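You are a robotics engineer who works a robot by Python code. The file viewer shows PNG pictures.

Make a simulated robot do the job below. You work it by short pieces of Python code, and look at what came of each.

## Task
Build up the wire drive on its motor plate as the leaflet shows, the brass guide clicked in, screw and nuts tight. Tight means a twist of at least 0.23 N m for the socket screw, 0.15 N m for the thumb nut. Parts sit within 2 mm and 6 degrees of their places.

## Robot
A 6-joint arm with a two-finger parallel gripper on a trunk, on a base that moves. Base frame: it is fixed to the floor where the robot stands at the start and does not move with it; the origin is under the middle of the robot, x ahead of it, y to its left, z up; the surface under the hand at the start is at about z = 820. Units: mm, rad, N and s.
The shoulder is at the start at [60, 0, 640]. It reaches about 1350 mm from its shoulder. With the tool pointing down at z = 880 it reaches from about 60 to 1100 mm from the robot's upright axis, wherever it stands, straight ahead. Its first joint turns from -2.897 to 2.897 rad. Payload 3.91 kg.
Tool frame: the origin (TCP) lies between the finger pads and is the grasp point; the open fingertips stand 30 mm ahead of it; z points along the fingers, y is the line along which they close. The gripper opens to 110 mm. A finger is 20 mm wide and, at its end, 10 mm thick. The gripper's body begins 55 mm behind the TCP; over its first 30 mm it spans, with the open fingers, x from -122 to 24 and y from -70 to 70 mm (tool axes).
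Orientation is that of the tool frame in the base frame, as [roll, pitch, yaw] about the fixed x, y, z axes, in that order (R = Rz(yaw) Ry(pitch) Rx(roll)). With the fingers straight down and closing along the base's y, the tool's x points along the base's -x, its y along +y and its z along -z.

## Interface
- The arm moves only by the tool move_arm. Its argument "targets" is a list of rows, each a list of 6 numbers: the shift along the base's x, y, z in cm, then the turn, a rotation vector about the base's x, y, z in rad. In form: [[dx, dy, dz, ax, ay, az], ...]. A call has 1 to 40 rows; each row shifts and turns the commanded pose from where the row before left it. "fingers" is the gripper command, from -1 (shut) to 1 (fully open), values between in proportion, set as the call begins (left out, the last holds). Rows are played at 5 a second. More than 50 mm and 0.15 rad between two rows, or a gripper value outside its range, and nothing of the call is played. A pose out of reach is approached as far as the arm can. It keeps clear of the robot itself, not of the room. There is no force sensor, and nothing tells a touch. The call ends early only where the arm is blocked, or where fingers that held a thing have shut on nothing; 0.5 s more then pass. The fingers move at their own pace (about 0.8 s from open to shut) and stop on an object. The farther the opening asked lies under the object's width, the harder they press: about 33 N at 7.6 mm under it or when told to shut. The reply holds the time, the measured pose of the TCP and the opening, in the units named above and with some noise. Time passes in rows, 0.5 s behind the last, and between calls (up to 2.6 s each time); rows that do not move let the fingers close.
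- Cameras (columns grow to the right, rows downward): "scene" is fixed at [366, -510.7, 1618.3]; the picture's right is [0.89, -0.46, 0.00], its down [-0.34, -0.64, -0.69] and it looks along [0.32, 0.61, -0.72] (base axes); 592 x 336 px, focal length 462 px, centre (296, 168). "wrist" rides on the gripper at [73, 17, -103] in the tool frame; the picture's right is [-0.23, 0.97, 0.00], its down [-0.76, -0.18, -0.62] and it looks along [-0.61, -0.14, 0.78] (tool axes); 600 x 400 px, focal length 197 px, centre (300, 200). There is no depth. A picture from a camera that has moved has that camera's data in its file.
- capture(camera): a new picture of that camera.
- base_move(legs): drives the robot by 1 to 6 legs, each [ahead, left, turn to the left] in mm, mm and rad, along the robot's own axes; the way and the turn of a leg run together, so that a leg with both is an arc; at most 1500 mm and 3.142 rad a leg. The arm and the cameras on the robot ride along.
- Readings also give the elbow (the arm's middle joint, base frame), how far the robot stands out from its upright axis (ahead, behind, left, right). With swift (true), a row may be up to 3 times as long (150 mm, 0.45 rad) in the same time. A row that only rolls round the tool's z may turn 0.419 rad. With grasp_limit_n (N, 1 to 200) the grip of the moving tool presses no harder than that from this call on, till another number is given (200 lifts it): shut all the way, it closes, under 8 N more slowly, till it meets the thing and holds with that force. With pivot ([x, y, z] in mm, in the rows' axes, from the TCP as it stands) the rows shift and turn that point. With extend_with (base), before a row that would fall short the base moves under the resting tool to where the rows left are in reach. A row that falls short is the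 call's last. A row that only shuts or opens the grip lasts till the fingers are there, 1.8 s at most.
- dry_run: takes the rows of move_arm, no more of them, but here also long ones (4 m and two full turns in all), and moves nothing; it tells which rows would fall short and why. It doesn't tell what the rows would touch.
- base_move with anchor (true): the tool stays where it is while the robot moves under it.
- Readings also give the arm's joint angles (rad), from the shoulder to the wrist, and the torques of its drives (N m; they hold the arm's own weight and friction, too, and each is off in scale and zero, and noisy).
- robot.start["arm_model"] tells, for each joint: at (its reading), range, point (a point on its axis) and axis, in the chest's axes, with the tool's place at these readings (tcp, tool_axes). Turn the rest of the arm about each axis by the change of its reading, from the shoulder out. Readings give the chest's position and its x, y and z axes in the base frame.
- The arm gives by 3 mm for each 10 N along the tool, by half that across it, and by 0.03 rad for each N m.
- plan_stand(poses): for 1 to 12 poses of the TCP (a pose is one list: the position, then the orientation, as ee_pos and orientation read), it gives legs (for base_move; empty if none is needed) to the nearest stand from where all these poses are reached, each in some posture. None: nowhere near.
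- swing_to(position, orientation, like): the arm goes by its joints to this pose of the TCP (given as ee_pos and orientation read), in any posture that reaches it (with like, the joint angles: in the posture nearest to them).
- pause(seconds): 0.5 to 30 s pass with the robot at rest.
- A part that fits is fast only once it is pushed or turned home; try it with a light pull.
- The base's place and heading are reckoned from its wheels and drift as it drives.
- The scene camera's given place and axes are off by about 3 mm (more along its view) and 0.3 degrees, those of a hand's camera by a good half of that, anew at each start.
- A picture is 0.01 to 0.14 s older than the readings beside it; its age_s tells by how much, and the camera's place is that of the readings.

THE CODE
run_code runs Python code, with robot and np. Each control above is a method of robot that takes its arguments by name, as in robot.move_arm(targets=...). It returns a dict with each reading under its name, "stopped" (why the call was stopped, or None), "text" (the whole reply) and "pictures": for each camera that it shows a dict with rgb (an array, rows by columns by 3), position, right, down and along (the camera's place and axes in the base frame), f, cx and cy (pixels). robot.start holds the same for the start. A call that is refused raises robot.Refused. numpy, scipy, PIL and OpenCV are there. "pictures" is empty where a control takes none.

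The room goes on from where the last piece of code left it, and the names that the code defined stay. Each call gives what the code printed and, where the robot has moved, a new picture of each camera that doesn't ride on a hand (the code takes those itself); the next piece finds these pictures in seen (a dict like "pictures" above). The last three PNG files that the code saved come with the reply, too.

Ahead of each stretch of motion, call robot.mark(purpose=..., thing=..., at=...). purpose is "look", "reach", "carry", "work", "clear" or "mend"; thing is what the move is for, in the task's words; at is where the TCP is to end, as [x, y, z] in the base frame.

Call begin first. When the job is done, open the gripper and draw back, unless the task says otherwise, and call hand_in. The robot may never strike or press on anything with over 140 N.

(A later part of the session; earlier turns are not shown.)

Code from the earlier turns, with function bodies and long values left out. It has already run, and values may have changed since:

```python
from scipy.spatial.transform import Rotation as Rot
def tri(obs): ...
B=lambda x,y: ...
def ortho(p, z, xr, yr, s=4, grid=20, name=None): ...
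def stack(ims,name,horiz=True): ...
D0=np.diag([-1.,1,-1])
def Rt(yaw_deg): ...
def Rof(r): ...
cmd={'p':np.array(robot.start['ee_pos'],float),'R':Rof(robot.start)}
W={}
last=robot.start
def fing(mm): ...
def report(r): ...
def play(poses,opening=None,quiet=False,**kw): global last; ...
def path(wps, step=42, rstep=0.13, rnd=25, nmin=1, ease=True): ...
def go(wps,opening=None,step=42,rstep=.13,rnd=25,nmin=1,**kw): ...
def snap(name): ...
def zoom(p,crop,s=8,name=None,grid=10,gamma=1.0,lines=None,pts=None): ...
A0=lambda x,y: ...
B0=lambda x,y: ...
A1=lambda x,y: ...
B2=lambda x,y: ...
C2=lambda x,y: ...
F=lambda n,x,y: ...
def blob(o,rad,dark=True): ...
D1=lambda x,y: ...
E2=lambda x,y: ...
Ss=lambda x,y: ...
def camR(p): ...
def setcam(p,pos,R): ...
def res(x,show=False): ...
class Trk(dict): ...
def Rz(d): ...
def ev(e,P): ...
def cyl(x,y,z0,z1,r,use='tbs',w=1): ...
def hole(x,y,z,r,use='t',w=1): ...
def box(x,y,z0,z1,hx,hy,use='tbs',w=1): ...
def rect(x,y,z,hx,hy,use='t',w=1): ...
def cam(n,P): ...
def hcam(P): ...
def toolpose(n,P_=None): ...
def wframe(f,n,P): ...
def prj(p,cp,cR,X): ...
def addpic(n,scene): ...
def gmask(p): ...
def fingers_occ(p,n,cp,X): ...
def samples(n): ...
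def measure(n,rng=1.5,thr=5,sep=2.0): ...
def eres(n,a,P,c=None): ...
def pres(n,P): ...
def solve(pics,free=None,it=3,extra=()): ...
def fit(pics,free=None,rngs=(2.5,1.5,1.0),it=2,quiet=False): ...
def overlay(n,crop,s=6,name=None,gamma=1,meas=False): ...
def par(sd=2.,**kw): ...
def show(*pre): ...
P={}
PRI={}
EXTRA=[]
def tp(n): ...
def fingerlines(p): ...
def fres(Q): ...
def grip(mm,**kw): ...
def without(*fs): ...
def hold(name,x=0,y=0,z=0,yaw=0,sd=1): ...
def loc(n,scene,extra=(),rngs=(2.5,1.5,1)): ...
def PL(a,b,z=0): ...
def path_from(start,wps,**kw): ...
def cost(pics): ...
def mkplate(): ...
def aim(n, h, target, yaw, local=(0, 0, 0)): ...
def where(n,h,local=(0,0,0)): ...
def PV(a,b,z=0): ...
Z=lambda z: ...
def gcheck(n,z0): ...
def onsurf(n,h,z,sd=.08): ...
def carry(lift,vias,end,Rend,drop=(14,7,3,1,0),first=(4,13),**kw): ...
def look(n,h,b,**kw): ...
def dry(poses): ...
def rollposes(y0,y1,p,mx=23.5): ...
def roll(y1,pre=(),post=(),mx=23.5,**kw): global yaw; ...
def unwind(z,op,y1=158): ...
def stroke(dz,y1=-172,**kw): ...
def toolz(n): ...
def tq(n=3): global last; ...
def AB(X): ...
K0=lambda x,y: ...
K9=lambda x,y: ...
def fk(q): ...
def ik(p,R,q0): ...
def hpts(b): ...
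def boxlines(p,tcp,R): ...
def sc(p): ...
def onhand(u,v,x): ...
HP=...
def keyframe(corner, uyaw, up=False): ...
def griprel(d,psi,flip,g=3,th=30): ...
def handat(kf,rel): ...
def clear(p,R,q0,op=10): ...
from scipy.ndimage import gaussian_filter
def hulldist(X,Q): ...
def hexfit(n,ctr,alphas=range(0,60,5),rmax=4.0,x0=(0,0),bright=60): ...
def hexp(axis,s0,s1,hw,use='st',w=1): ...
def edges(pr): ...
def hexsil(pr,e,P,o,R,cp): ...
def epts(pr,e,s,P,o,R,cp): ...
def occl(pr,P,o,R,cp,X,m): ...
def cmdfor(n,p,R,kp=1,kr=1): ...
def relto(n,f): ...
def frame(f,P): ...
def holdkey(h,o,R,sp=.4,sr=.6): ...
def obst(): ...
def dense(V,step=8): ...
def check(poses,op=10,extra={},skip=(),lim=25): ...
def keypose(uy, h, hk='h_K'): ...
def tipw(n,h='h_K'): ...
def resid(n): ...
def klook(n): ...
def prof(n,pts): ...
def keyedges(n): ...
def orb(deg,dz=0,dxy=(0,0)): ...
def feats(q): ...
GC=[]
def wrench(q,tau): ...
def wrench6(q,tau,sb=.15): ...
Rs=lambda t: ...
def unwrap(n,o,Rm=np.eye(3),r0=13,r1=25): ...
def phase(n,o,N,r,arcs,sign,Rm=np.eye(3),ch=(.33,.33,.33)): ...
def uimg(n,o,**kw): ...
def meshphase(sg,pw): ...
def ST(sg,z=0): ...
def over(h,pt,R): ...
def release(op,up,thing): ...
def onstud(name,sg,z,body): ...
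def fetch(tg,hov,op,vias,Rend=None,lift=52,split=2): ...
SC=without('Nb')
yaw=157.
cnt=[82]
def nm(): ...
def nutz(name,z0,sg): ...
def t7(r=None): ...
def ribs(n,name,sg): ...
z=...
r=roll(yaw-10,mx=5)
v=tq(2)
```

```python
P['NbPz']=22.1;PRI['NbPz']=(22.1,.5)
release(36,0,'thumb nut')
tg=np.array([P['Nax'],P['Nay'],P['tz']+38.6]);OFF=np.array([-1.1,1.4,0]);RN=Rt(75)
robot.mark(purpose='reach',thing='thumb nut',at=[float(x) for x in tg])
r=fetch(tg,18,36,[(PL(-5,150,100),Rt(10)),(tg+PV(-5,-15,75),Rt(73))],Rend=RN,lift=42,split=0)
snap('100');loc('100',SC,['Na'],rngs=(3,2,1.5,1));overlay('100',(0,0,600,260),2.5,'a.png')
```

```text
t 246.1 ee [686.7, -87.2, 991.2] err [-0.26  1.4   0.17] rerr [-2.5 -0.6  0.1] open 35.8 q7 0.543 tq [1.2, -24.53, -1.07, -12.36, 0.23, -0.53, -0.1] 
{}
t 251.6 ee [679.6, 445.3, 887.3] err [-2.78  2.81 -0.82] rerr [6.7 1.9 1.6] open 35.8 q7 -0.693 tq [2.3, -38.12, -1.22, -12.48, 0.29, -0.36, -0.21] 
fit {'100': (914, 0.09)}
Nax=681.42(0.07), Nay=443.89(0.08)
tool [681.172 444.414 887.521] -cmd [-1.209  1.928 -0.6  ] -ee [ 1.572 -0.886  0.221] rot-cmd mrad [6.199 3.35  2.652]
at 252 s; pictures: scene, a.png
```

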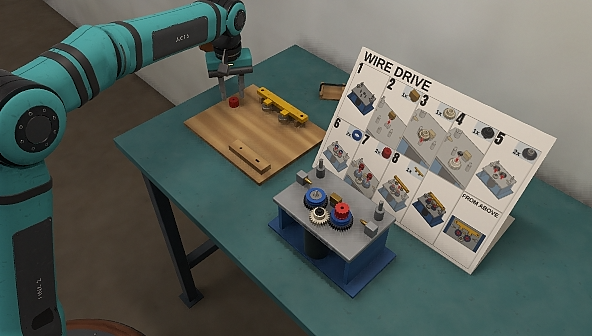

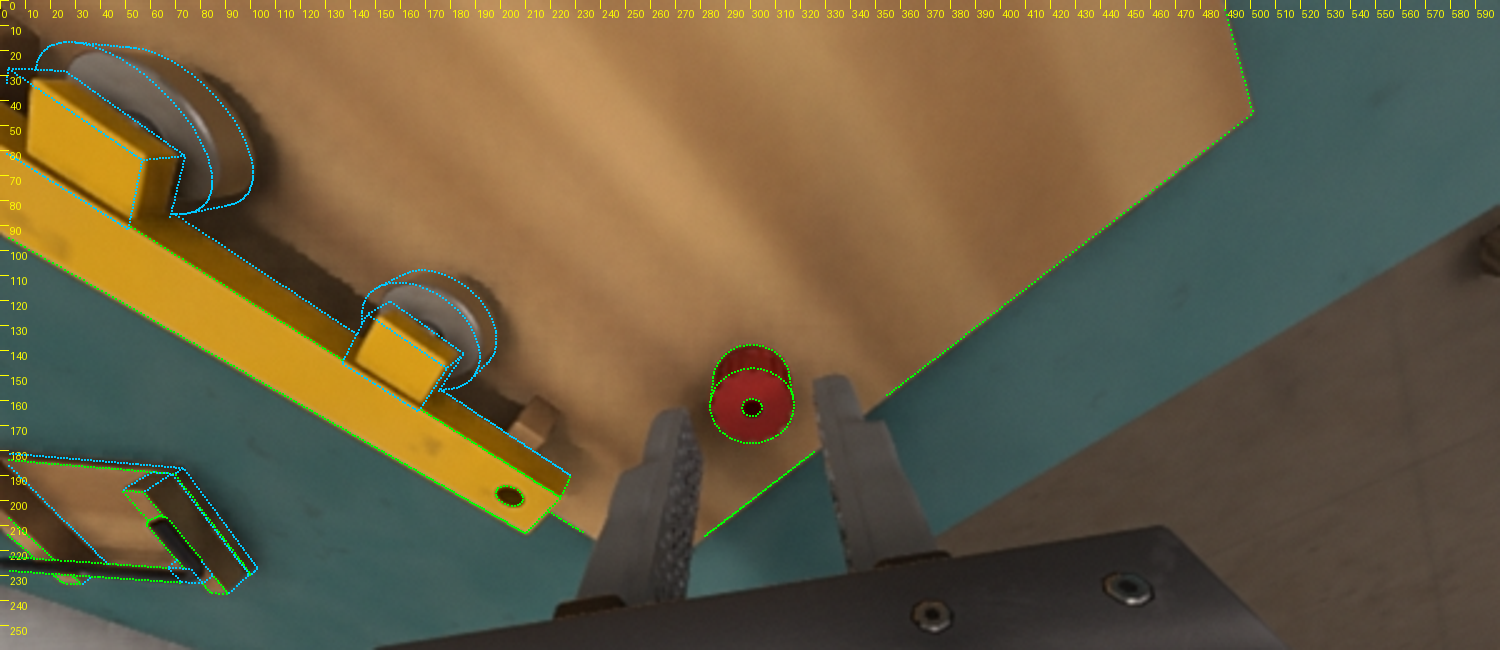

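```python
tg=np.array([P['Nax'],P['Nay'],P['tz']+38.6]);OFF=np.array([-1.1,1.6,-.4]);RN2=Rot.from_rotvec([-.004,-.002,0]).as_matrix()@RN
r=play([(tg+[0,0,z]-OFF,RN2) for z in(13,7,2.5,0)]);r=grip(0)
snap('101');SC=without('Na');hold('h_Na',0,0,-38.6);EXTRA.append(onsurf('101','h_Na','tz'));loc('101',SC+[('h_Na','nut')],['h_Na'])
OFFP=np.array([-.8,1.35,-.3]);R2=Rt(162);yaw=162.
c=cmd['p'].copy();end=over('h_Na',ST(1,37),R2)
poses=[(c+[0,0,4],RN2),(c+[0,0,13],RN2)]
poses+=path_from(poses[-1],[(c+PV(0,0,60),RN),(PL(0,185,105),Rt(130)),(ST(1,100)+PV(0,5),Rt(160)),(end+[0,0,12],R2)],rnd=35)+[(end+[0,0,z],R2) for z in(6,2.5,.7,0)]
check(poses,26,{'nut':hpts((-13,13,-13,13,-38.5,-20))},skip=('tray',))
if 22<r['opening']<27 and 'every row' in dry(poses+[(end,Rt(y)) for y in(90,0,-90,-168)])['text']:
    robot.mark(purpose='carry',thing='thumb nut',at=[float(x) for x in ST(1,66)])
    r=play(poses)
    x=look('102','h_Na','nut',rngs=(3,2,1.5,1));print(x[:2]-[P['st_a'],P['st_b']])
    overlay('102',(0,0,600,260),2.5,'a.png')
```

```text
t 252.8 ee [680.9, 443.3, 870.6] err [-1.62  1.01  0.08] rerr [ 5.3 -1.   0.6] open 35.8 q7 -0.688 tq [1.54, -36.7, -0.9, -12.37, 0.4, -0.44, -0.05] 
t 253.4 ee [681.4, 443.3, 870.8] err [-1.12  1.01  0.28] rerr [ 3.3 -0.5  0.6] open 23.2 q7 -0.689 tq [1.34, -37.43, -0.87, -12.39, 0.41, -0.47, -0.18] 
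fit {'101': (803, 0.09)}
h_Nax=0.34(0.13), h_Nay=0.03(0.14), h_Naz=-38.62(0.15), h_Nayaw=0.00(0.99), h_Natx=-0.09(0.41), h_Naty=0.22(0.34)
tool [681.926 443.553 870.159] -cmd [-0.596  1.267 -0.363] -ee [ 0.526  0.253 -0.641] rot-cmd mrad [ 4.489 -1.007  1.603]
{'plate': (37.4, 'nut', 21), 'post1': (28.9, 'fing', 14), 'block1': (13.4, 'nut', 21), 'stud1': (2.4, 'nut', 21), 'stud-1': (32.9, 'fing', 21)}
every row is in reach
t 258.7 ee [667.5, -27.0, 1006.0] err [-1.36  0.41  0.45] rerr [-2.2  8.1  4.2] open 23.2 q7 -2.875 tq [1.63, -21.53, -0.98, -12.83, 0.19, -0.36, -0.13] 
fit {'102': (1360, 0.14)}
tool [ 668.104  -26.959 1006.292] -cmd [-0.751  0.45   0.746] -ee [0.604 0.041 0.292] rot-cmd mrad [-3.275  7.001  3.462]
h_Na in plate frame [-21.11   31.062  38.049] rot deg [  0.215  -0.105 145.495]
[-0.508 -0.921]
at 259 s; pictures: scene, a.png
```

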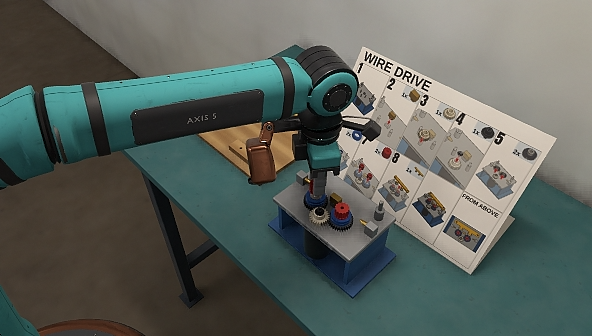

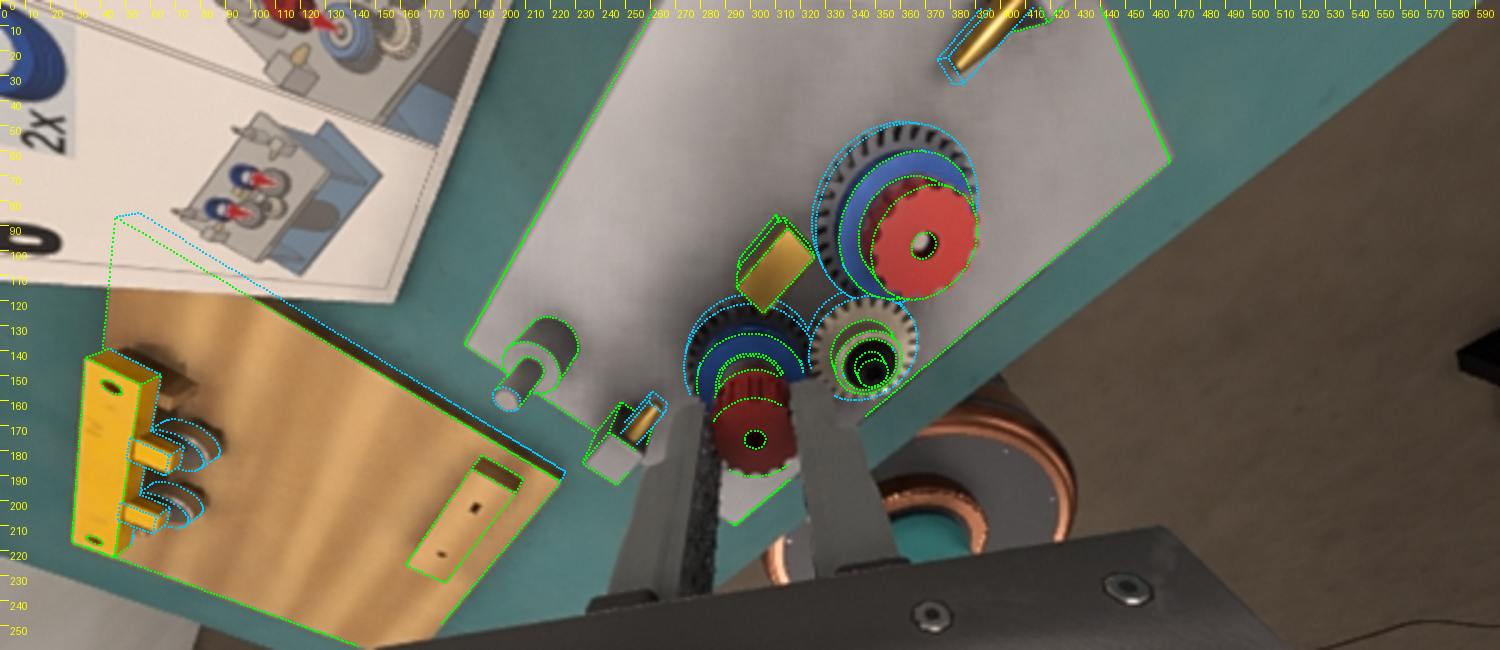

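```python
c=cmd['p']+PV(.35,.55)
r=play([(c-[0,0,z],R2) for z in(.7,2.2,4.5,7,9.5,11.3,12.2)])
x=look('103','h_Na','nut');print(x[:2]-[P['st_a'],P['st_b']])
```

```text
t 260.3 ee [668.5, -26.1, 995.8] err [-0.53  0.68  2.45] rerr [-0.6  0.2  4.2] open 23.1 q7 -2.873 tq [0.06, -21.59, -0.94, -10.97, 0.77, 0.62, -0.18] 
fit {'103': (1383, 0.15)}
tool [668.489 -26.407 995.628] -cmd [-0.544  0.374  2.282] -ee [-0.011 -0.307 -0.172] rot-cmd mrad [-1.503  2.677  3.155]
h_Na in plate frame [-20.404  31.498  27.383] rot deg [  0.042   0.099 145.477]
[ 0.198 -0.485]
at 260 s; pictures: scene
```

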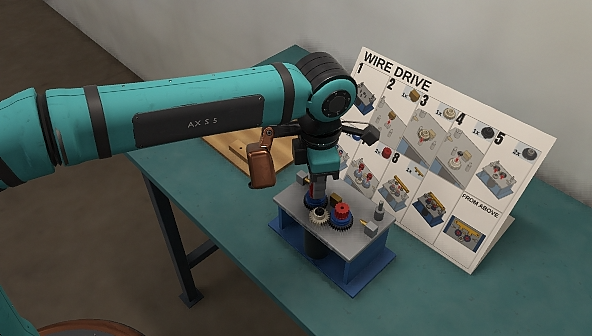

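```python
robot.mark(purpose='work',thing='thumb nut',at=[float(x) for x in ST(1,61)])
AX=ST(1)[:2]+[.8,-1.05];print(AX,cmd['p'])
r=roll(-168,pre=[(np.r_[AX,cmd['p'][2]-.6],R2)])
x=look('104','h_Na','nut',rngs=(3,2,1.5,1));print(x[:2]-[P['st_a'],P['st_b']])
overlay('104',(255,115,355,205),10,'a.png',gamma=.7)
```

```text
[668.523 -27.034] [669.033 -26.781 993.346]
t 264.1 ee [668.0, -25.6, 994.2] err [-0.52  1.43  1.45] rerr [ 1.8 -0.6  8.6] open 23.1 q7 2.882 tq [2.17, -20.15, -1.05, -10.84, 0.29, 0.66, -0.13] 
fit {'104': (1460, 0.17)}
tool [668.369 -25.965 994.328] -cmd [-0.154  1.069  1.581] -ee [ 0.369 -0.365  0.128] rot-cmd mrad [ 0.275 -0.718  7.399]
h_Na in plate frame [-20.29   31.811  26.081] rot deg [ -0.093   0.262 175.72 ]
[ 0.312 -0.172]
at 264 s; pictures: scene, a.png
```

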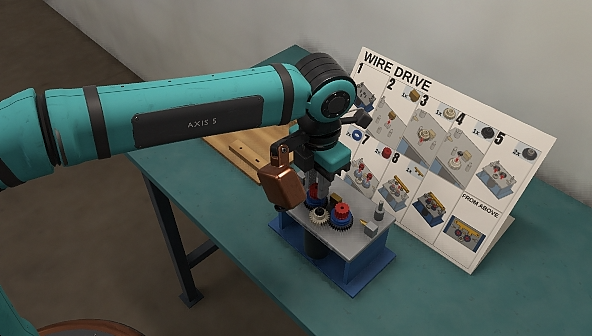

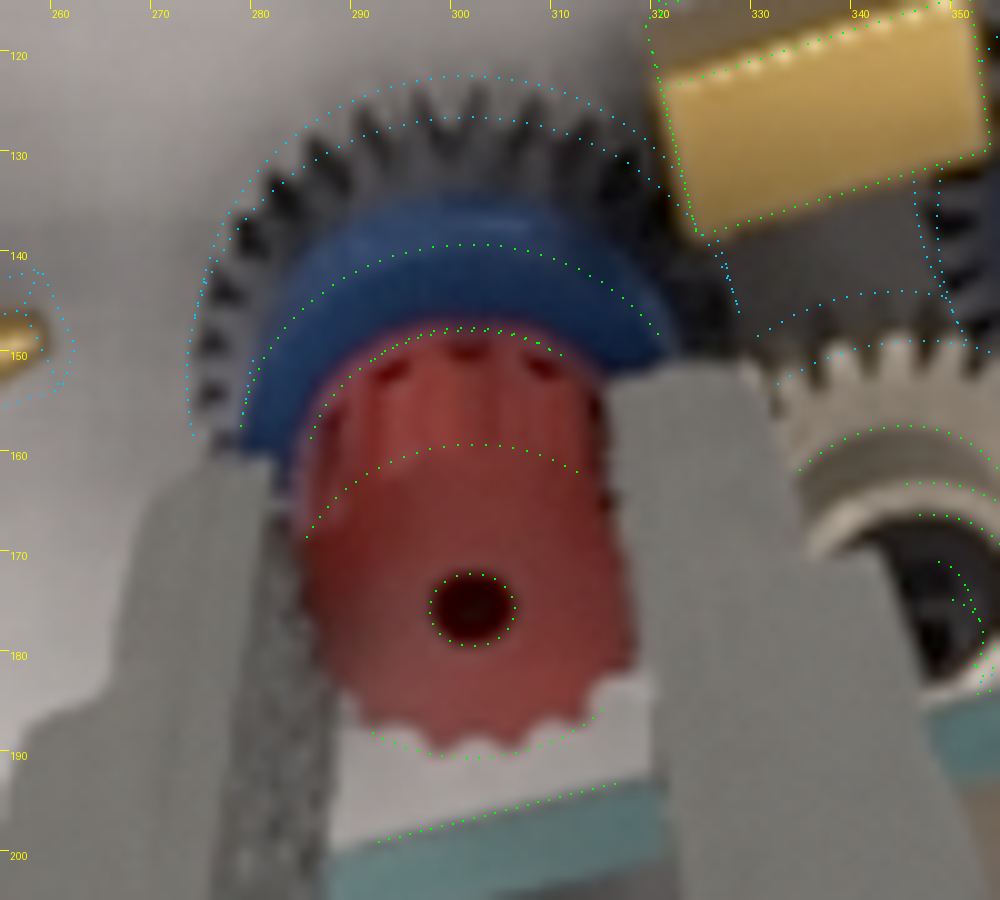

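```python
cnt[0]=105;onstud('NaP',1,26.1,'nut');z=26.1
for k in range(3):
    unwind(P['pz']+z+39.6,34,162);z0=nutz('NaP',z,1)
    r=stroke(1.0,y1=-168);z=nutz('NaP',z0-.95,1);print('T7 %.2f'%t7())
    if r['stopped'] or t7()>.15 or not .3<z0-z<1.8: break
```

```text
t 268.0 ee [669.3, -26.4, 995.8] err [0.78 0.63 0.47] rerr [1.5 2.7 9.2] open 34.3 q7 -2.88 tq [1.14, -21.93, -1.13, -12.82, 0.2, -0.05, -0.23] 
105 nut z 25.42 (0.13) tool over stud [-0.316 -0.298 66.149]
t 272.2 ee [668.4, -25.6, 994.6] err [-0.12  1.43  0.27] rerr [-5.1  2.   4.6] open 23.3 q7 2.889 tq [1.28, -21.89, -0.81, -12.23, 0.54, -0.2, -0.31] 
106 nut z 24.26 (0.12) tool over stud [-0.27  -0.009 64.782]
T7 -0.16
t 276.4 ee [668.3, -27.0, 993.3] err [-0.22  0.03 -0.18] rerr [-1.3  7.8  7.2] open 34.3 q7 -2.876 tq [2.13, -22.47, -0.82, -12.62, 0.3, -0.22, -0.13] 
107 nut z 24.33 (0.12) tool over stud [ 0.08  -0.086 63.648]
t 280.6 ee [667.4, -26.8, 993.7] err [-1.12  0.23  1.22] rerr [-1.8  0.6  3.6] open 23.2 q7 2.887 tq [1.51, -22.16, -1.22, -12.53, 0.4, -0.21, -0.16] 
108 nut z 23.34 (0.12) tool over stud [-0.252 -0.04  62.608]
T7 -0.01
t 284.9 ee [667.3, -26.7, 994.2] err [-1.22  0.33  1.63] rerr [2.1 4.6 3.2] open 34.3 q7 -2.875 tq [1.83, -22.38, -0.71, -12.38, 0.48, -0.16, -0.12] 
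109 nut z 23.42 (0.12) tool over stud [-0.238 -0.266 63.625]
t 289.1 ee [667.2, -26.3, 991.6] err [-1.32  0.73  0.03] rerr [-3.4  3.4  5.6] open 23.4 q7 2.885 tq [1.46, -21.58, -0.89, -13.01, 0.33, -0.29, -0.17] 
110 nut z 22.36 (0.12) tool over stud [-0.495 -0.114 61.762]
T7 -0.02
at 289 s; pictures: scene
```

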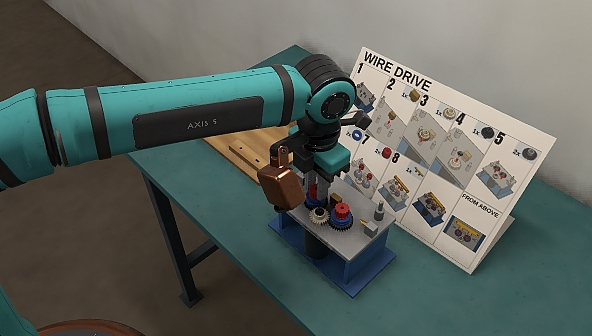

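```python
unwind(P['pz']+22.4+39.3,34,162);z=nutz('NaP',22.4,1)
def yerr(): return Rot.from_matrix(Rof(last)@cmd['R'].T).as_rotvec()[2]*1000
r=stroke(.4,y1=21);z=nutz('NaP',z-.3,1);print('T7 %.2f'%t7());k0=cnt[0]-1
while not (t7()>.12 and yerr()>9) and yaw>-125 and not r['stopped']:
    r=roll(yaw-42);z=nutz('NaP',22.1,1);print('yaw',yaw,'T7 %.2f'%t7())
if yaw>-150 and not r['stopped']:
    r=roll(yaw-12,mx=6);z=nutz('NaP',22.1,1);print('yaw',yaw,'T7 %.2f'%t7())
stack([zoom(W[str(k)],(275,140,325,200),6,gamma=.7) for k in range(k0,cnt[0])],'a.png')
```

```text
t 293.3 ee [667.1, -26.5, 992.1] err [-1.42  0.53  0.77] rerr [2.7 3.3 5.2] open 34.2 q7 -2.876 tq [1.23, -21.88, -1.1, -12.81, 0.25, -0.16, -0.15] 
111 nut z 22.51 (0.12) tool over stud [-0.53  -0.396 62.624]
t 295.7 ee [667.3, -26.6, 991.7] err [-1.22  0.43  0.77] rerr [ 4.6  0.7 10.1] open 23.7 q7 -0.422 tq [2.03, -22.19, -0.61, -12.97, 0.12, -0.55, -0.07] 
112 nut z 22.48 (0.13) tool over stud [ 0.042 -0.373 61.854]
T7 0.08
t 296.7 ee [666.9, -26.0, 991.6] err [-1.62  1.03  0.67] rerr [ 0.4 -0.1 10.9] open 23.4 q7 0.311 tq [2.2, -22.08, -0.19, -12.46, -0.25, -0.19, -0.05] 
113 nut z 22.75 (0.15) tool over stud [-0.716  0.232 61.966]
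yaw -21 T7 0.10
t 297.6 ee [667.5, -26.0, 991.5] err [-1.02  1.03  0.57] rerr [-0.2 -1.9  8. ] open 23.8 q7 1.049 tq [2.6, -22.54, -0.71, -12.66, -0.25, 0.08, 0.05] 
114 nut z 22.47 (0.15) tool over stud [-0.169  0.283 61.846]
yaw -63 T7 0.20
t 298.5 ee [667.5, -27.3, 991.0] err [-1.02 -0.27  0.07] rerr [-2.6 -2.   3. ] open 23.5 q7 1.789 tq [2.18, -23.06, -1.1, -12.2, -0.08, 0.09, -0.22] 
115 nut z 22.94 (0.15) tool over stud [-0.223 -1.    61.595]
yaw -105 T7 -0.07
t 299.6 ee [667.5, -26.2, 991.3] err [-1.02  0.83  0.37] rerr [-2.7  3.  16. ] open 23.4 q7 2.508 tq [2.03, -23.12, -0.51, -12.03, 0.15, -0.14, 0.02] 
116 nut z 22.19 (0.13) tool over stud [ 0.012 -0.151 61.408]
yaw -147 T7 0.17
t 300.5 ee [667.2, -26.4, 991.3] err [-1.32  0.63  0.37] rerr [-2.4  4.4 12.5] open 23.6 q7 2.721 tq [1.69, -22.67, -1.11, -12.25, 0.39, -0.14, -0.07] 
117 nut z 22.29 (0.13) tool over stud [-0.367 -0.264 61.349]
yaw -159 T7 0.08
at 300 s; pictures: scene, a.png
```

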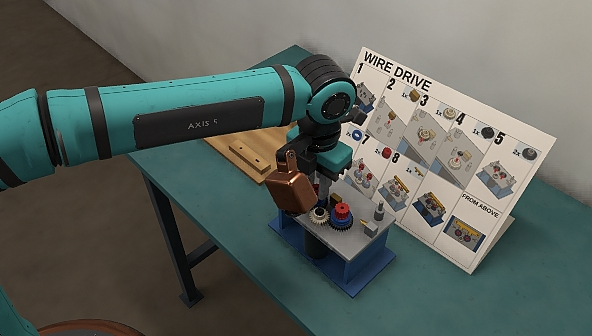

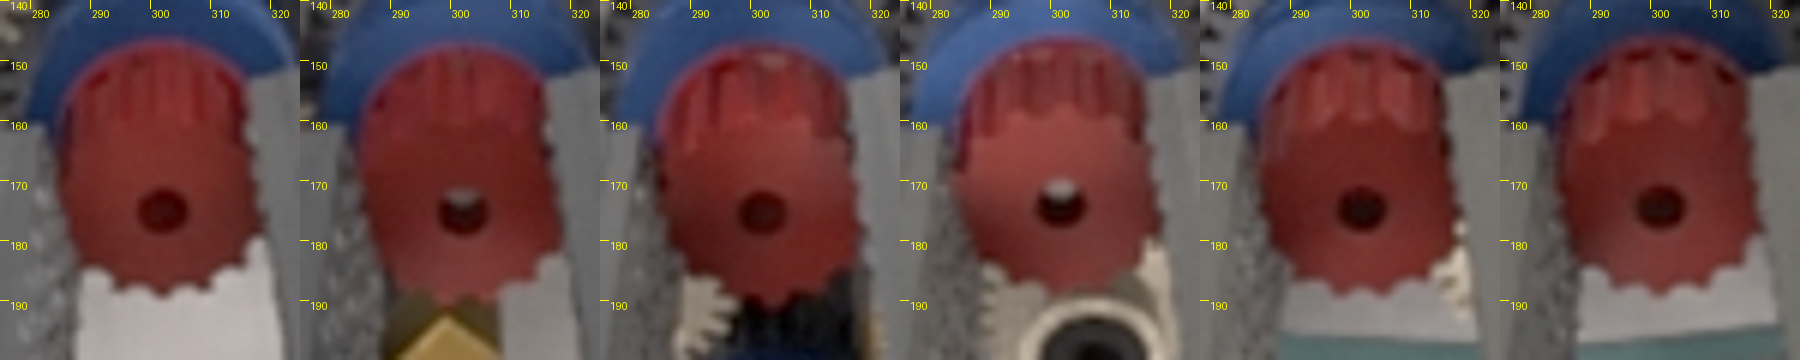

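```python
ims=[uimg(n,ST(-1,22.1+P['nu_h']),r0=9,r1=16) for n in('102','111')]+[uimg(str(k),ST(1,22.2+P['nu_h']),r0=9,r1=16) for k in range(111,118)]+[uimg(str(k),ST(-1,22.2+P['nu_h']),r0=9,r1=16) for k in (90,91)]
stack(ims,'a.png',False)
```

```text
at 300 s; pictures: a.png
```

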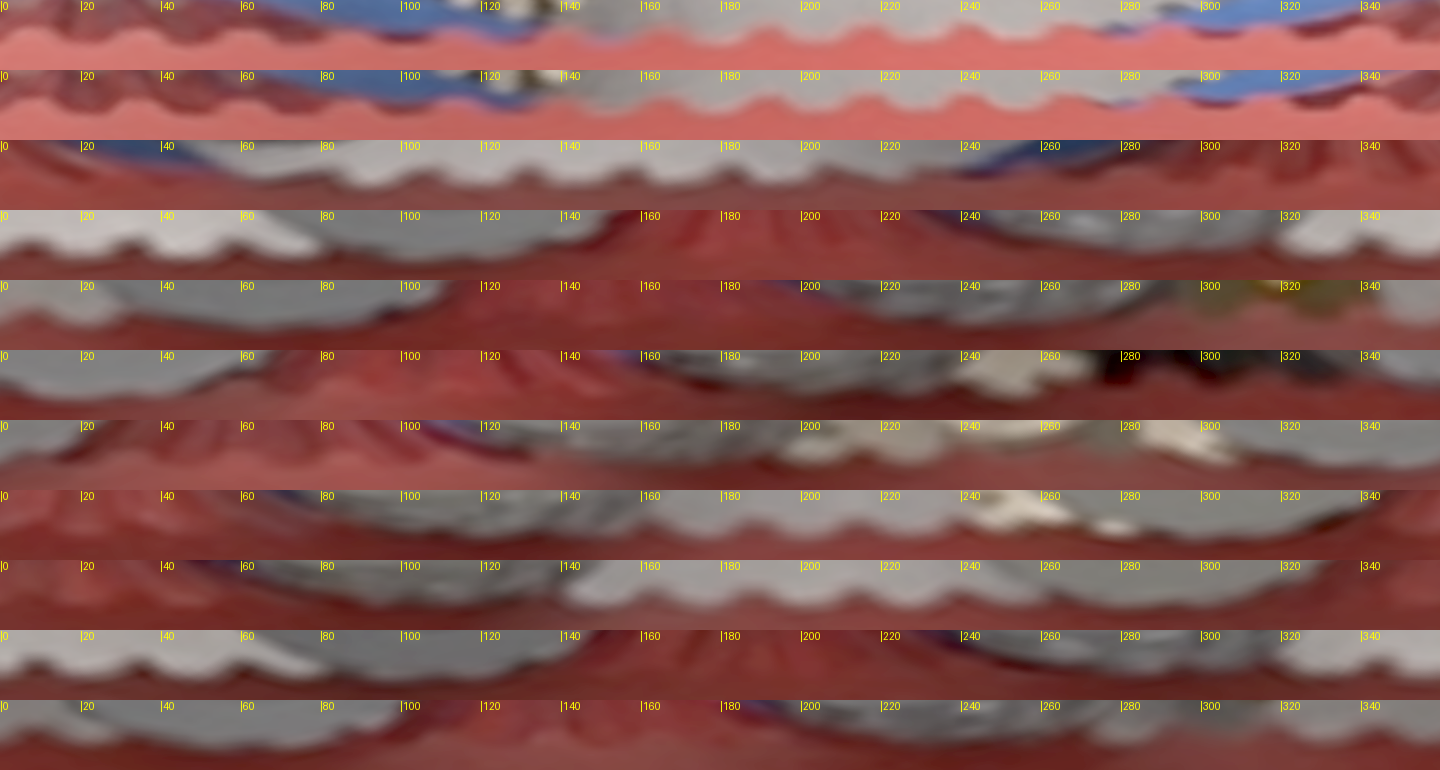

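```python
vals=[]
for k in range(6):
    r=roll(yaw-2,mx=1,quiet=True);vals.append((yaw,round(t7(),2),round(yerr(),1),r['opening'],r['joint angles'][6]))
    if r['stopped']:break
print(np.array(vals));print(np.mean([v[1] for v in vals]))
```

```text
[[-161.      -0.03     5.4     23.5      2.765]
 [-163.       0.06     4.3     23.4      2.798]
 [-165.       0.05     5.2     23.6      2.834]
 [-167.       0.04    10.1     23.2      2.862]
 [-169.       0.08    10.      23.2      2.896]
 [-171.       0.1      8.9     23.1      2.934]]
0.05000000000000001
at 305 s; pictures: scene
```

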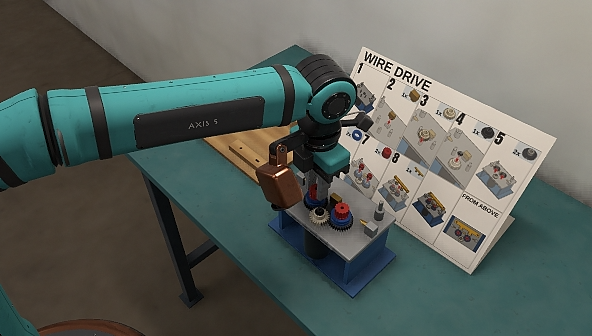

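```python
r=roll(-172.7,mx=1);v=tq(2);print('T7',v[:,6].mean()+.17,yerr(),last['opening'])
```

```text
t 305.8 ee [667.5, -26.2, 991.2] err [-1.02  0.83  0.27] rerr [-3.8  8.6  8.6] open 23.1 q7 2.964 tq [1.33, -22.16, 0.21, -12.81, 0.67, -0.39, -0.01] 
tq7 [-0.01  0.06 -0.06] mean [  1.31  -22.283  -0.683 -12.293   0.537  -0.3    -0.003]
T7 0.16666666666666669 7.598078701855814 23.1
at 307 s; pictures: scene
```

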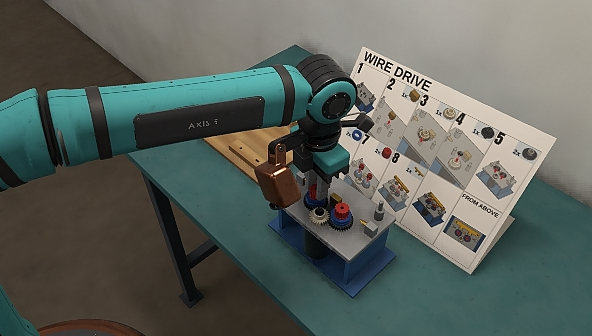

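```python
unwind(cmd['p'][2]+.3,34,-81)
r=roll(-87,pre=[(cmd['p'].copy(),Rt(yaw))],opening=0,mx=2);v=tq(2);print('T7',v[:,6].mean()+.155,yerr(),last['opening'])
```

```text
t 308.8 ee [667.3, -25.8, 991.2] err [-1.22  1.23 -0.03] rerr [-2.5  3.2  5.1] open 34.2 q7 1.368 tq [1.3, -23.15, -0.46, -12.12, 0.3, -0.46, -0.23] 
t 310.7 ee [668.0, -26.5, 991.7] err [-0.52  0.53  0.47] rerr [-3.  -0.8 13.8] open 23.5 q7 1.463 tq [1.88, -22.46, -0.29, -12.03, -0.18, -0.02, 0.05] 
tq7 [0.05 0.07 0.06] mean [  2.22  -22.59   -0.647 -12.157  -0.007   0.057   0.06 ]
T7 0.215 12.844674616819624 23.6
at 312 s; pictures: scene
```

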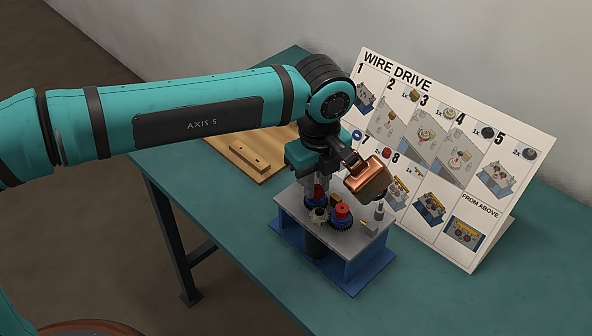

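```python
P['NaPz']=22.1
release(36,0,'thumb nut')
show('Bx','By','Bz','br','po')
tg=frame('B',P)[0]+[0,0,31.7];OFF=np.array([-.8,1.2,-.4]);RB=Rt(P['Byaw']-90)
robot.mark(purpose='reach',thing='yellow pressure bar',at=[float(x) for x in tg])
r=fetch(tg,20,40,[(PL(0,170,100),Rt(-82)),(PL(110,345,85),Rt(-76)),(tg+PV(-5,0,65),RB)],Rend=RB,lift=42,split=0)
snap('120');loc('120',SC,['Bx','By'],rngs=(3,2,1.5,1));overlay('120',(0,0,600,260),2.5,'a.png')
```

```text
t 312.4 ee [667.5, -26.7, 991.4] err [-1.02  0.33  0.17] rerr [-4.1  2.4  3.8] open 36.4 q7 1.475 tq [1.31, -22.38, -0.56, -12.84, 0.19, -0.3, -0.2] 
po_a=37.41(0.05), po_b=74.97(0.04), po_h=23.46(0.03), po_r=8.92(0.01), po_h2=45.00(1.92), po_r2=3.90(0.01), Bx=782.80(0.12), By=356.89(0.13), Bz=851.58(1.84), Byaw=16.83(0.04), br_h=11.94(1.83), br_hx=10.99(0.03), br_hy=86.85(0.10), br_ri=4.17(0.03), po_r3=2.60(0.00)
{}
t 317.3 ee [783.5, 357.0, 903.7] err [-0.1   1.31  0.02] rerr [-1.2 -3.1 -0.5] open 40.3 q7 1.738 tq [1.8, -40.22, 0.01, -12.72, 0.16, -0.21, -0.07] 
fit {'120': (950, 0.17)}
Bx=782.68(0.08), By=356.80(0.06), Byaw=16.86(0.04)
tool [782.58  355.837 902.881] -cmd [-1.016  0.142 -0.802] -ee [-0.92  -1.163 -0.819] rot-cmd mrad [-4.338 -5.04   0.984]
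at 317 s; pictures: scene, a.png
```

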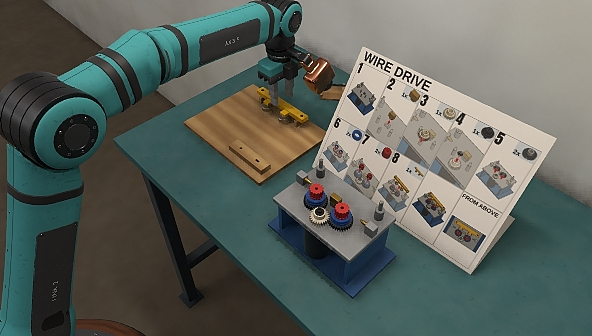

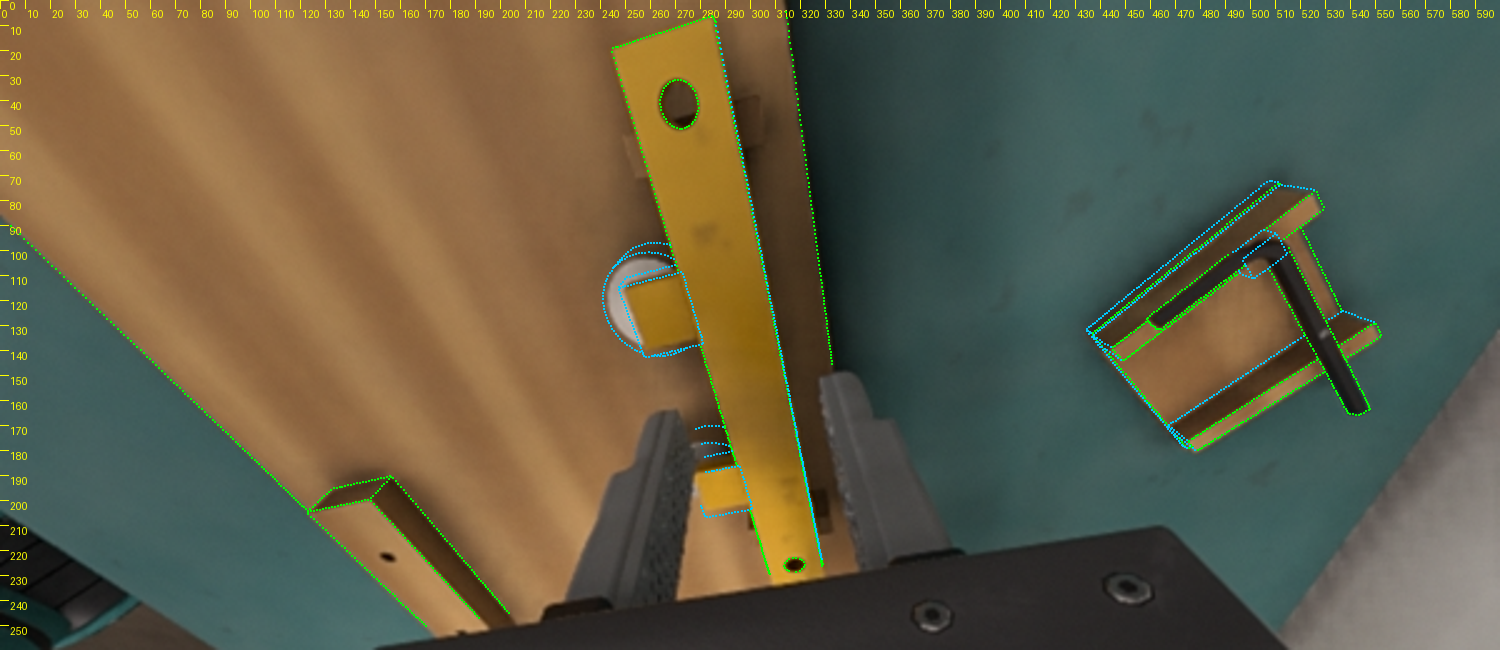

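```python
import inspect
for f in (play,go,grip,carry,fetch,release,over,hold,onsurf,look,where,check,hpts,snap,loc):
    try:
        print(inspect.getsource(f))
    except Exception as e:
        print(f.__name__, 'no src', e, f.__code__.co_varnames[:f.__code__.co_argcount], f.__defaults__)
print(cmd)
print(OFF, OFFP)
print(SC)
print(frame('B',P))
show(['B','po','b_','bar'])
```

```text
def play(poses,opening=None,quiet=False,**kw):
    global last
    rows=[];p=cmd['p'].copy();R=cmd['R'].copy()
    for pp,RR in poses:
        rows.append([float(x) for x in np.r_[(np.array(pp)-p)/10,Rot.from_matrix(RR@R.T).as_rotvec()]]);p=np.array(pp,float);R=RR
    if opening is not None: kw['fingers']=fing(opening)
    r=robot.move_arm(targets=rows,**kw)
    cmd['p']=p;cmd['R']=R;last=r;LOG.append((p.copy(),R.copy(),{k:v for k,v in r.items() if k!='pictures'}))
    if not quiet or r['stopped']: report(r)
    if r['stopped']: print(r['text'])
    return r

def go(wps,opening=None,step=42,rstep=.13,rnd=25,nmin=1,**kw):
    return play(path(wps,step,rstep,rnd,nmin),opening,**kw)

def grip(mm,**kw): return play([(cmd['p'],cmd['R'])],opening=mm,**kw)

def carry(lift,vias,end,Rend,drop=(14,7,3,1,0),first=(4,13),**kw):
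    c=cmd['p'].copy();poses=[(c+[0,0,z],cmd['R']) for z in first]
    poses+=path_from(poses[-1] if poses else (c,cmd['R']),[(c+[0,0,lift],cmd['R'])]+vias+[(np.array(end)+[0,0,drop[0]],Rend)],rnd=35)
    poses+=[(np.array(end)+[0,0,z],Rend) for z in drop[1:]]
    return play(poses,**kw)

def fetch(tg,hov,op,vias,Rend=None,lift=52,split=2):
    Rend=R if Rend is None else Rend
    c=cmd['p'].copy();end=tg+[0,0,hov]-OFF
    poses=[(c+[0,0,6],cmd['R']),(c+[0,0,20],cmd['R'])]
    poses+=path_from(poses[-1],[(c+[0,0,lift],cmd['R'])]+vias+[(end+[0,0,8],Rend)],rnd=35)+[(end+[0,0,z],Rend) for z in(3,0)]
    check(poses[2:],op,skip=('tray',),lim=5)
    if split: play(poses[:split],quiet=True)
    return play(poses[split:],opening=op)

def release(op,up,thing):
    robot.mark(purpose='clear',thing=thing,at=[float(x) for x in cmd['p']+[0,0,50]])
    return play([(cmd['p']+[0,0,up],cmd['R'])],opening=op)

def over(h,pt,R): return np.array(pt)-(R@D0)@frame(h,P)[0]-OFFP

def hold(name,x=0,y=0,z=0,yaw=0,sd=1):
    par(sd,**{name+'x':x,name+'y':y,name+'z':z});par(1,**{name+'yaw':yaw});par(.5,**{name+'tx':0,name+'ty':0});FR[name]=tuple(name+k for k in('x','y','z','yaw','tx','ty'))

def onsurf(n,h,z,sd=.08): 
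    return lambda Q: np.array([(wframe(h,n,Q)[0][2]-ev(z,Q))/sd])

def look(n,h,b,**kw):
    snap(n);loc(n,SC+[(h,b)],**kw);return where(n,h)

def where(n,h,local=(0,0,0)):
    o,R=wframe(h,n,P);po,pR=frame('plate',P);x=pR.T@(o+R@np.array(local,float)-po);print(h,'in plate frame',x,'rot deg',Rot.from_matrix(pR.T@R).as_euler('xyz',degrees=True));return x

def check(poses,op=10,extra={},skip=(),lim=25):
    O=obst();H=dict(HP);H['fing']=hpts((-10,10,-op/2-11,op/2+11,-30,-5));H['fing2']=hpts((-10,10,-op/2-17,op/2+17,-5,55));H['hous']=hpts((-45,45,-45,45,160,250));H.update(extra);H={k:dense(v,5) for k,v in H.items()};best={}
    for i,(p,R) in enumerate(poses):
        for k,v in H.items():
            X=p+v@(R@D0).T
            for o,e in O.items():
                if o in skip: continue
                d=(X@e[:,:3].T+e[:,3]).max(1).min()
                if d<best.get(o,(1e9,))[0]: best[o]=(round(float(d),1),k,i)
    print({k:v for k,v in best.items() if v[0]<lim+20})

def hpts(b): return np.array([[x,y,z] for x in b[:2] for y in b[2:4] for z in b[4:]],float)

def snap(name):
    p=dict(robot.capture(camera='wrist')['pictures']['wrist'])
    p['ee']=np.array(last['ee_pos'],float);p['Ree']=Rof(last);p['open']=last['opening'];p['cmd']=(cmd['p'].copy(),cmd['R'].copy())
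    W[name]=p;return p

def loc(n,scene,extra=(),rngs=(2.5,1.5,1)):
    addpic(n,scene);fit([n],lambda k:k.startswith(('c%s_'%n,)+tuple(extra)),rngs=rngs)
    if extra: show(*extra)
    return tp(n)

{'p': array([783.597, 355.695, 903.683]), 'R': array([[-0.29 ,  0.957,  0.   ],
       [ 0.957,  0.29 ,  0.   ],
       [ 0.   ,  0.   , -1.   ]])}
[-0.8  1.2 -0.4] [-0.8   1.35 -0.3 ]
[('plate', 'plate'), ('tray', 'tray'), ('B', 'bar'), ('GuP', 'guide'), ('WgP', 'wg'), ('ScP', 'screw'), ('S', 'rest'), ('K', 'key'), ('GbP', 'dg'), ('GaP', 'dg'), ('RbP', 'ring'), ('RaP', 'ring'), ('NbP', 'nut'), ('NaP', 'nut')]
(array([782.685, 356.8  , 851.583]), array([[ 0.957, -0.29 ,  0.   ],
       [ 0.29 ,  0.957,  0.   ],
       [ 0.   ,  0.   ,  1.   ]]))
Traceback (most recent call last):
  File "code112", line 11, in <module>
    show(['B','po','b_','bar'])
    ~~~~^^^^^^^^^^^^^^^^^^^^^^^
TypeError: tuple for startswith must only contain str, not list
at 317 s; pictures: none, as the robot has not moved
```

```python
show('B','po')
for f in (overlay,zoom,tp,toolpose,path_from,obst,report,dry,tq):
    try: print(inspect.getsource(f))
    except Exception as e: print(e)
print(HP.keys(), {k:(v.min(0),v.max(0)) for k,v in HP.items()})
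print(D0)
from PIL import Image
Image.fromarray(W['120']['rgb']).resize((1200,800),Image.LANCZOS).save('a.png')
s=robot.capture(camera='scene')['pictures']['scene']
Image.fromarray(s['rgb']).resize((1776,1008),Image.LANCZOS).save('b.png')
```

```text
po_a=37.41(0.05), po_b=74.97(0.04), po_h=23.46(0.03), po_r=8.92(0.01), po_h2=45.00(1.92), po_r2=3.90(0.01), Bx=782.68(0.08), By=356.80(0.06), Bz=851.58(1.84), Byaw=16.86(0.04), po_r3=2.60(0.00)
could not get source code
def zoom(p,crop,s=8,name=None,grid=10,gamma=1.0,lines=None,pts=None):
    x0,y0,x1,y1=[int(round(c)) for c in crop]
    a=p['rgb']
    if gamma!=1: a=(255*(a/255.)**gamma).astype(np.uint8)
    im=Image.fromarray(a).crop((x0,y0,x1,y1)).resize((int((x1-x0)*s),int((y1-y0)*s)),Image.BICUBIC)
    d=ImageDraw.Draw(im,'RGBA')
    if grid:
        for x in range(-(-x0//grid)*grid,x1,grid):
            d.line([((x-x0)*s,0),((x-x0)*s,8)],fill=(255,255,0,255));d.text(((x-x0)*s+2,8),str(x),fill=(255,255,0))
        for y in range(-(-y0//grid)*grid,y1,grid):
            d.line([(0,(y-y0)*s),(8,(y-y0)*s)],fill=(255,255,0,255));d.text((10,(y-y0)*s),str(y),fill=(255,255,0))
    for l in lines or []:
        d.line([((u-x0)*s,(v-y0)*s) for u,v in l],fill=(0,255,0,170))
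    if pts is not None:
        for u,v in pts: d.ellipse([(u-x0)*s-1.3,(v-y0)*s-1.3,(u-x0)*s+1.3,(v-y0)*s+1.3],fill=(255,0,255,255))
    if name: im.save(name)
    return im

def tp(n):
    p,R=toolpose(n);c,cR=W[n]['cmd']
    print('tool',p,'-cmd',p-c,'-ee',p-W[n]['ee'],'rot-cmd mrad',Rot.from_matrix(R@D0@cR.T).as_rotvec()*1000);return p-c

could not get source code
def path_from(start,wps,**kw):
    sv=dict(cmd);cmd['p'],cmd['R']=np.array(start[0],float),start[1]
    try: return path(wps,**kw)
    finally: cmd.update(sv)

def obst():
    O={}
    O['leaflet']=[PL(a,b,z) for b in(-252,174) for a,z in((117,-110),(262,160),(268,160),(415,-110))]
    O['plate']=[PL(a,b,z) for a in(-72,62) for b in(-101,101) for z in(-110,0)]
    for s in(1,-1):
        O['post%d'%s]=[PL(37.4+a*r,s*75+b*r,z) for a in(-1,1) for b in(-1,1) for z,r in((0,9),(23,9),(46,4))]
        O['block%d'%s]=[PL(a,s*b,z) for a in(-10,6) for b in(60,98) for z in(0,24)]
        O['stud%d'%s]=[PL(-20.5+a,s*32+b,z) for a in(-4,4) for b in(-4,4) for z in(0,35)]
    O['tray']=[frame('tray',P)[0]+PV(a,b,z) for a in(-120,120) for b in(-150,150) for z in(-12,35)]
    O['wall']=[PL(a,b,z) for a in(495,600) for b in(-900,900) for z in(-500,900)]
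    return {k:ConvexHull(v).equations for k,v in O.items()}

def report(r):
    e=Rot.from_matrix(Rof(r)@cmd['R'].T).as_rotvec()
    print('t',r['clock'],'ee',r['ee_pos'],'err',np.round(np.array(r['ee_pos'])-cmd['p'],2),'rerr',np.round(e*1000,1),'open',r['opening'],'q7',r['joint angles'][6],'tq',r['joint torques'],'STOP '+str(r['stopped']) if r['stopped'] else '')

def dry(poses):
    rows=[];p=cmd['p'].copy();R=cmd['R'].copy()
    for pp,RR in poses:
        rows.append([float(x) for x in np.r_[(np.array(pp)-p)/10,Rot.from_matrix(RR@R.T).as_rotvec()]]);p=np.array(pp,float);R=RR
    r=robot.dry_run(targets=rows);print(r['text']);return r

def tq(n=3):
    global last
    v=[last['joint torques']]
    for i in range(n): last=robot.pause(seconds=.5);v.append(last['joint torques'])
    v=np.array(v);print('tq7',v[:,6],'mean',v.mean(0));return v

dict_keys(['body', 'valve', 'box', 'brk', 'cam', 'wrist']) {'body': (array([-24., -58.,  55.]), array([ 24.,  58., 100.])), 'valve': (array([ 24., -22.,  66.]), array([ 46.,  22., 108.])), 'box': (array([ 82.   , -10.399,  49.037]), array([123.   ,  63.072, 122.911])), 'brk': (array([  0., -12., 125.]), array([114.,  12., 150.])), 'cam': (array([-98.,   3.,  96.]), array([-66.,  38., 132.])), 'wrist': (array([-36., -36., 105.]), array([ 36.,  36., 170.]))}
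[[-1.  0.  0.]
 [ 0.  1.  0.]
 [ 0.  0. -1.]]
at 317 s; pictures: a.png, b.png
```

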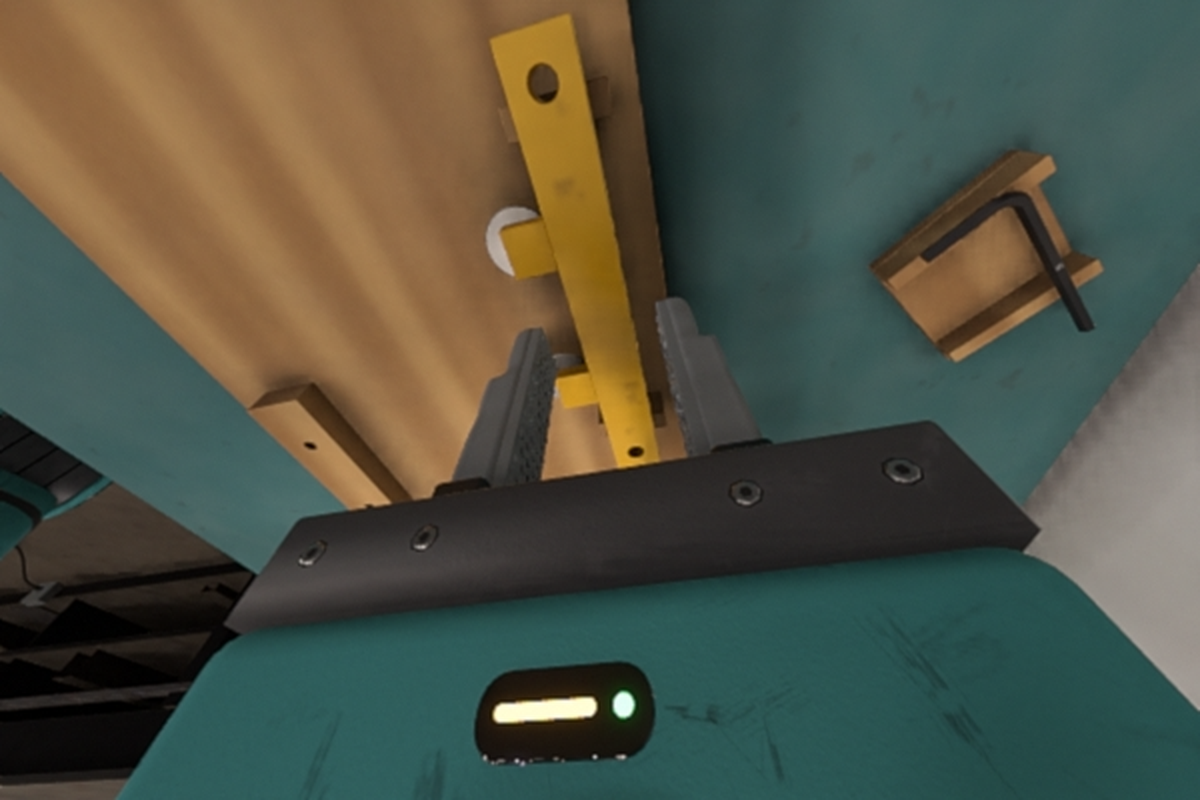

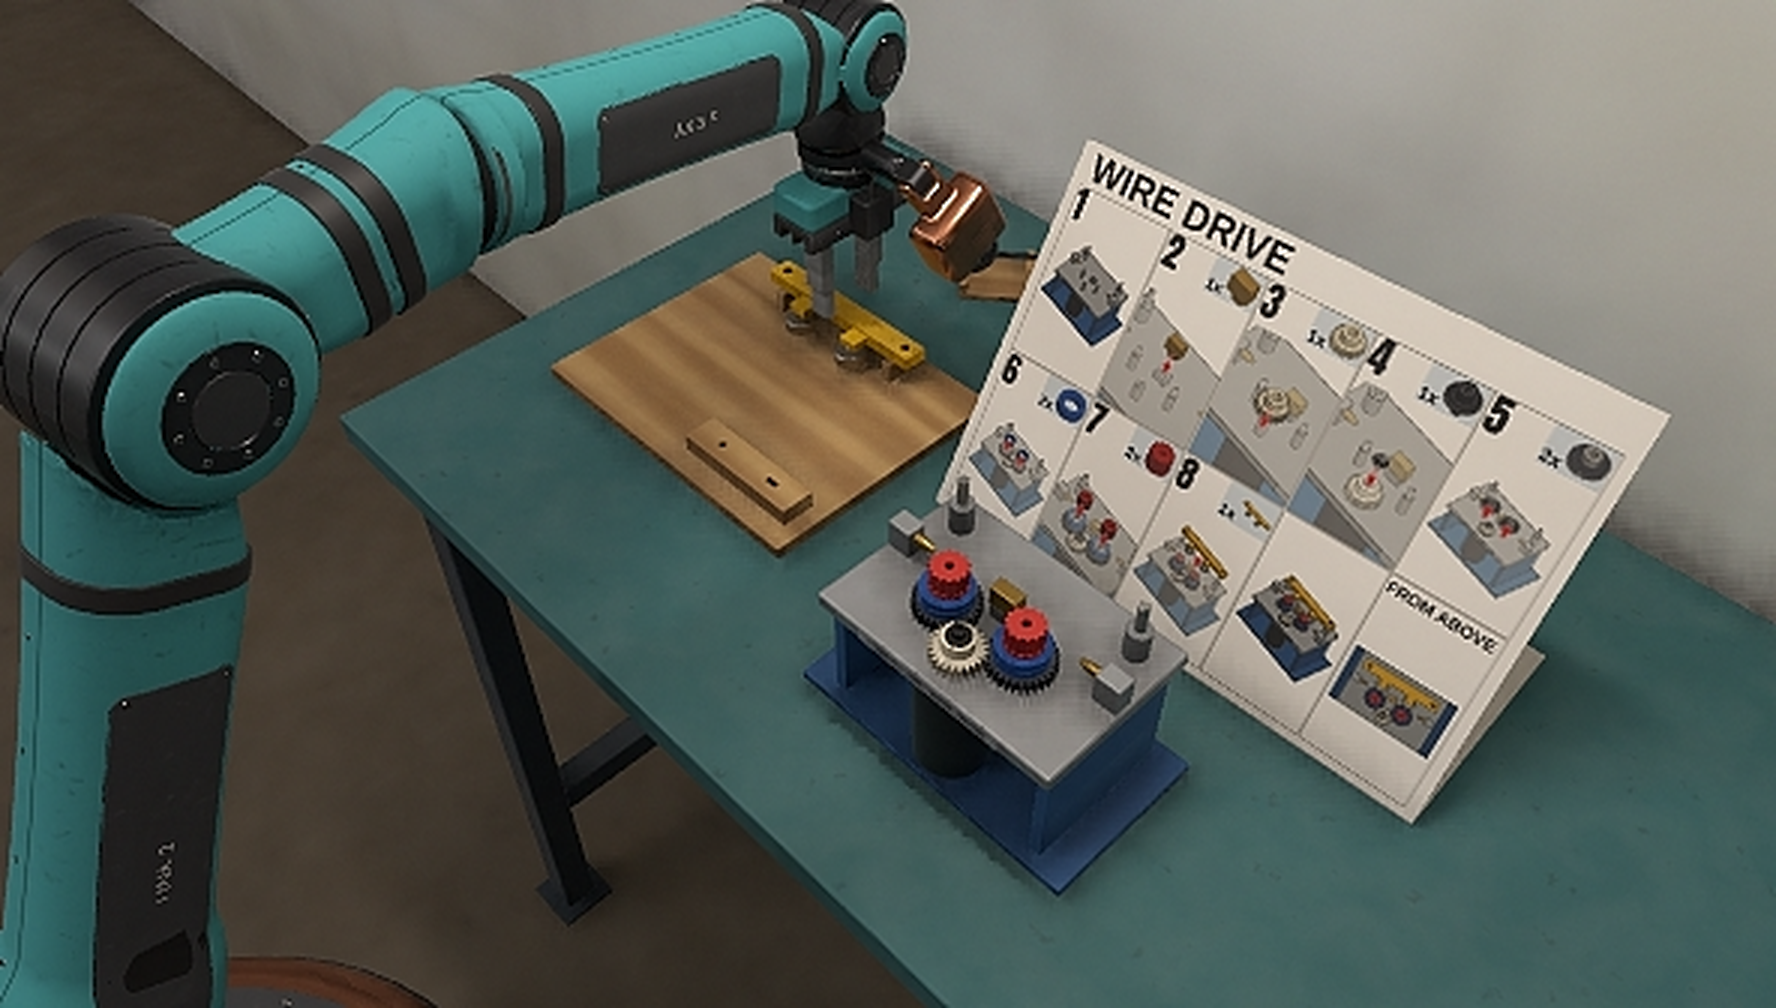

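```python
RB=Rt(P['Byaw']-90)
RBc=Rot.from_rotvec([.003,.003,0]).as_matrix()@RB
tg=frame('B',P)[0]+[0,0,31.7]
end=tg-np.array([-.9,.6,-.6])
robot.mark(purpose='reach',thing='yellow pressure bar',at=[float(x) for x in tg])
play([(end+[0,0,z],RBc) for z in (13,6,2,0)])
grip(0)
snap('121')
SC=without('B')
hold('h_B',0,0,-31.7,yaw=90)
EXTRA.append(onsurf('121','h_B','Bz'))
loc('121',SC+[('h_B','bar')],['h_B'],rngs=(3,2,1.5,1))
overlay('121',(200,0,400,260),5,'a.png')
```

```text
t 318.4 ee [782.6, 357.1, 883.9] err [-0.98  0.9   0.02] rerr [-4.6  2.4 -1. ] open 40.3 q7 1.737 tq [1.7, -40.63, -0.59, -13.11, 0.22, -0.42, -0.04] 
t 319.0 ee [782.3, 357.5, 884.1] err [-1.28  1.3   0.22] rerr [-4.   3.6 -0. ] open 21.5 q7 1.737 tq [1.07, -41.39, -1.23, -12.55, 0.25, -0.41, -0.14] 
fit {'121': (891, 0.17)}
h_Bx=0.00(0.03), h_By=0.03(0.11), h_Bz=-32.29(0.09), h_Byaw=89.90(0.07), h_Btx=0.01(0.47), h_Bty=0.59(0.19)
tool [782.328 357.033 883.889] -cmd [-1.257  0.833  0.006] -ee [ 0.028 -0.467 -0.211] rot-cmd mrad [-4.937  2.117  0.708]
at 319 s; pictures: scene, a.png
```

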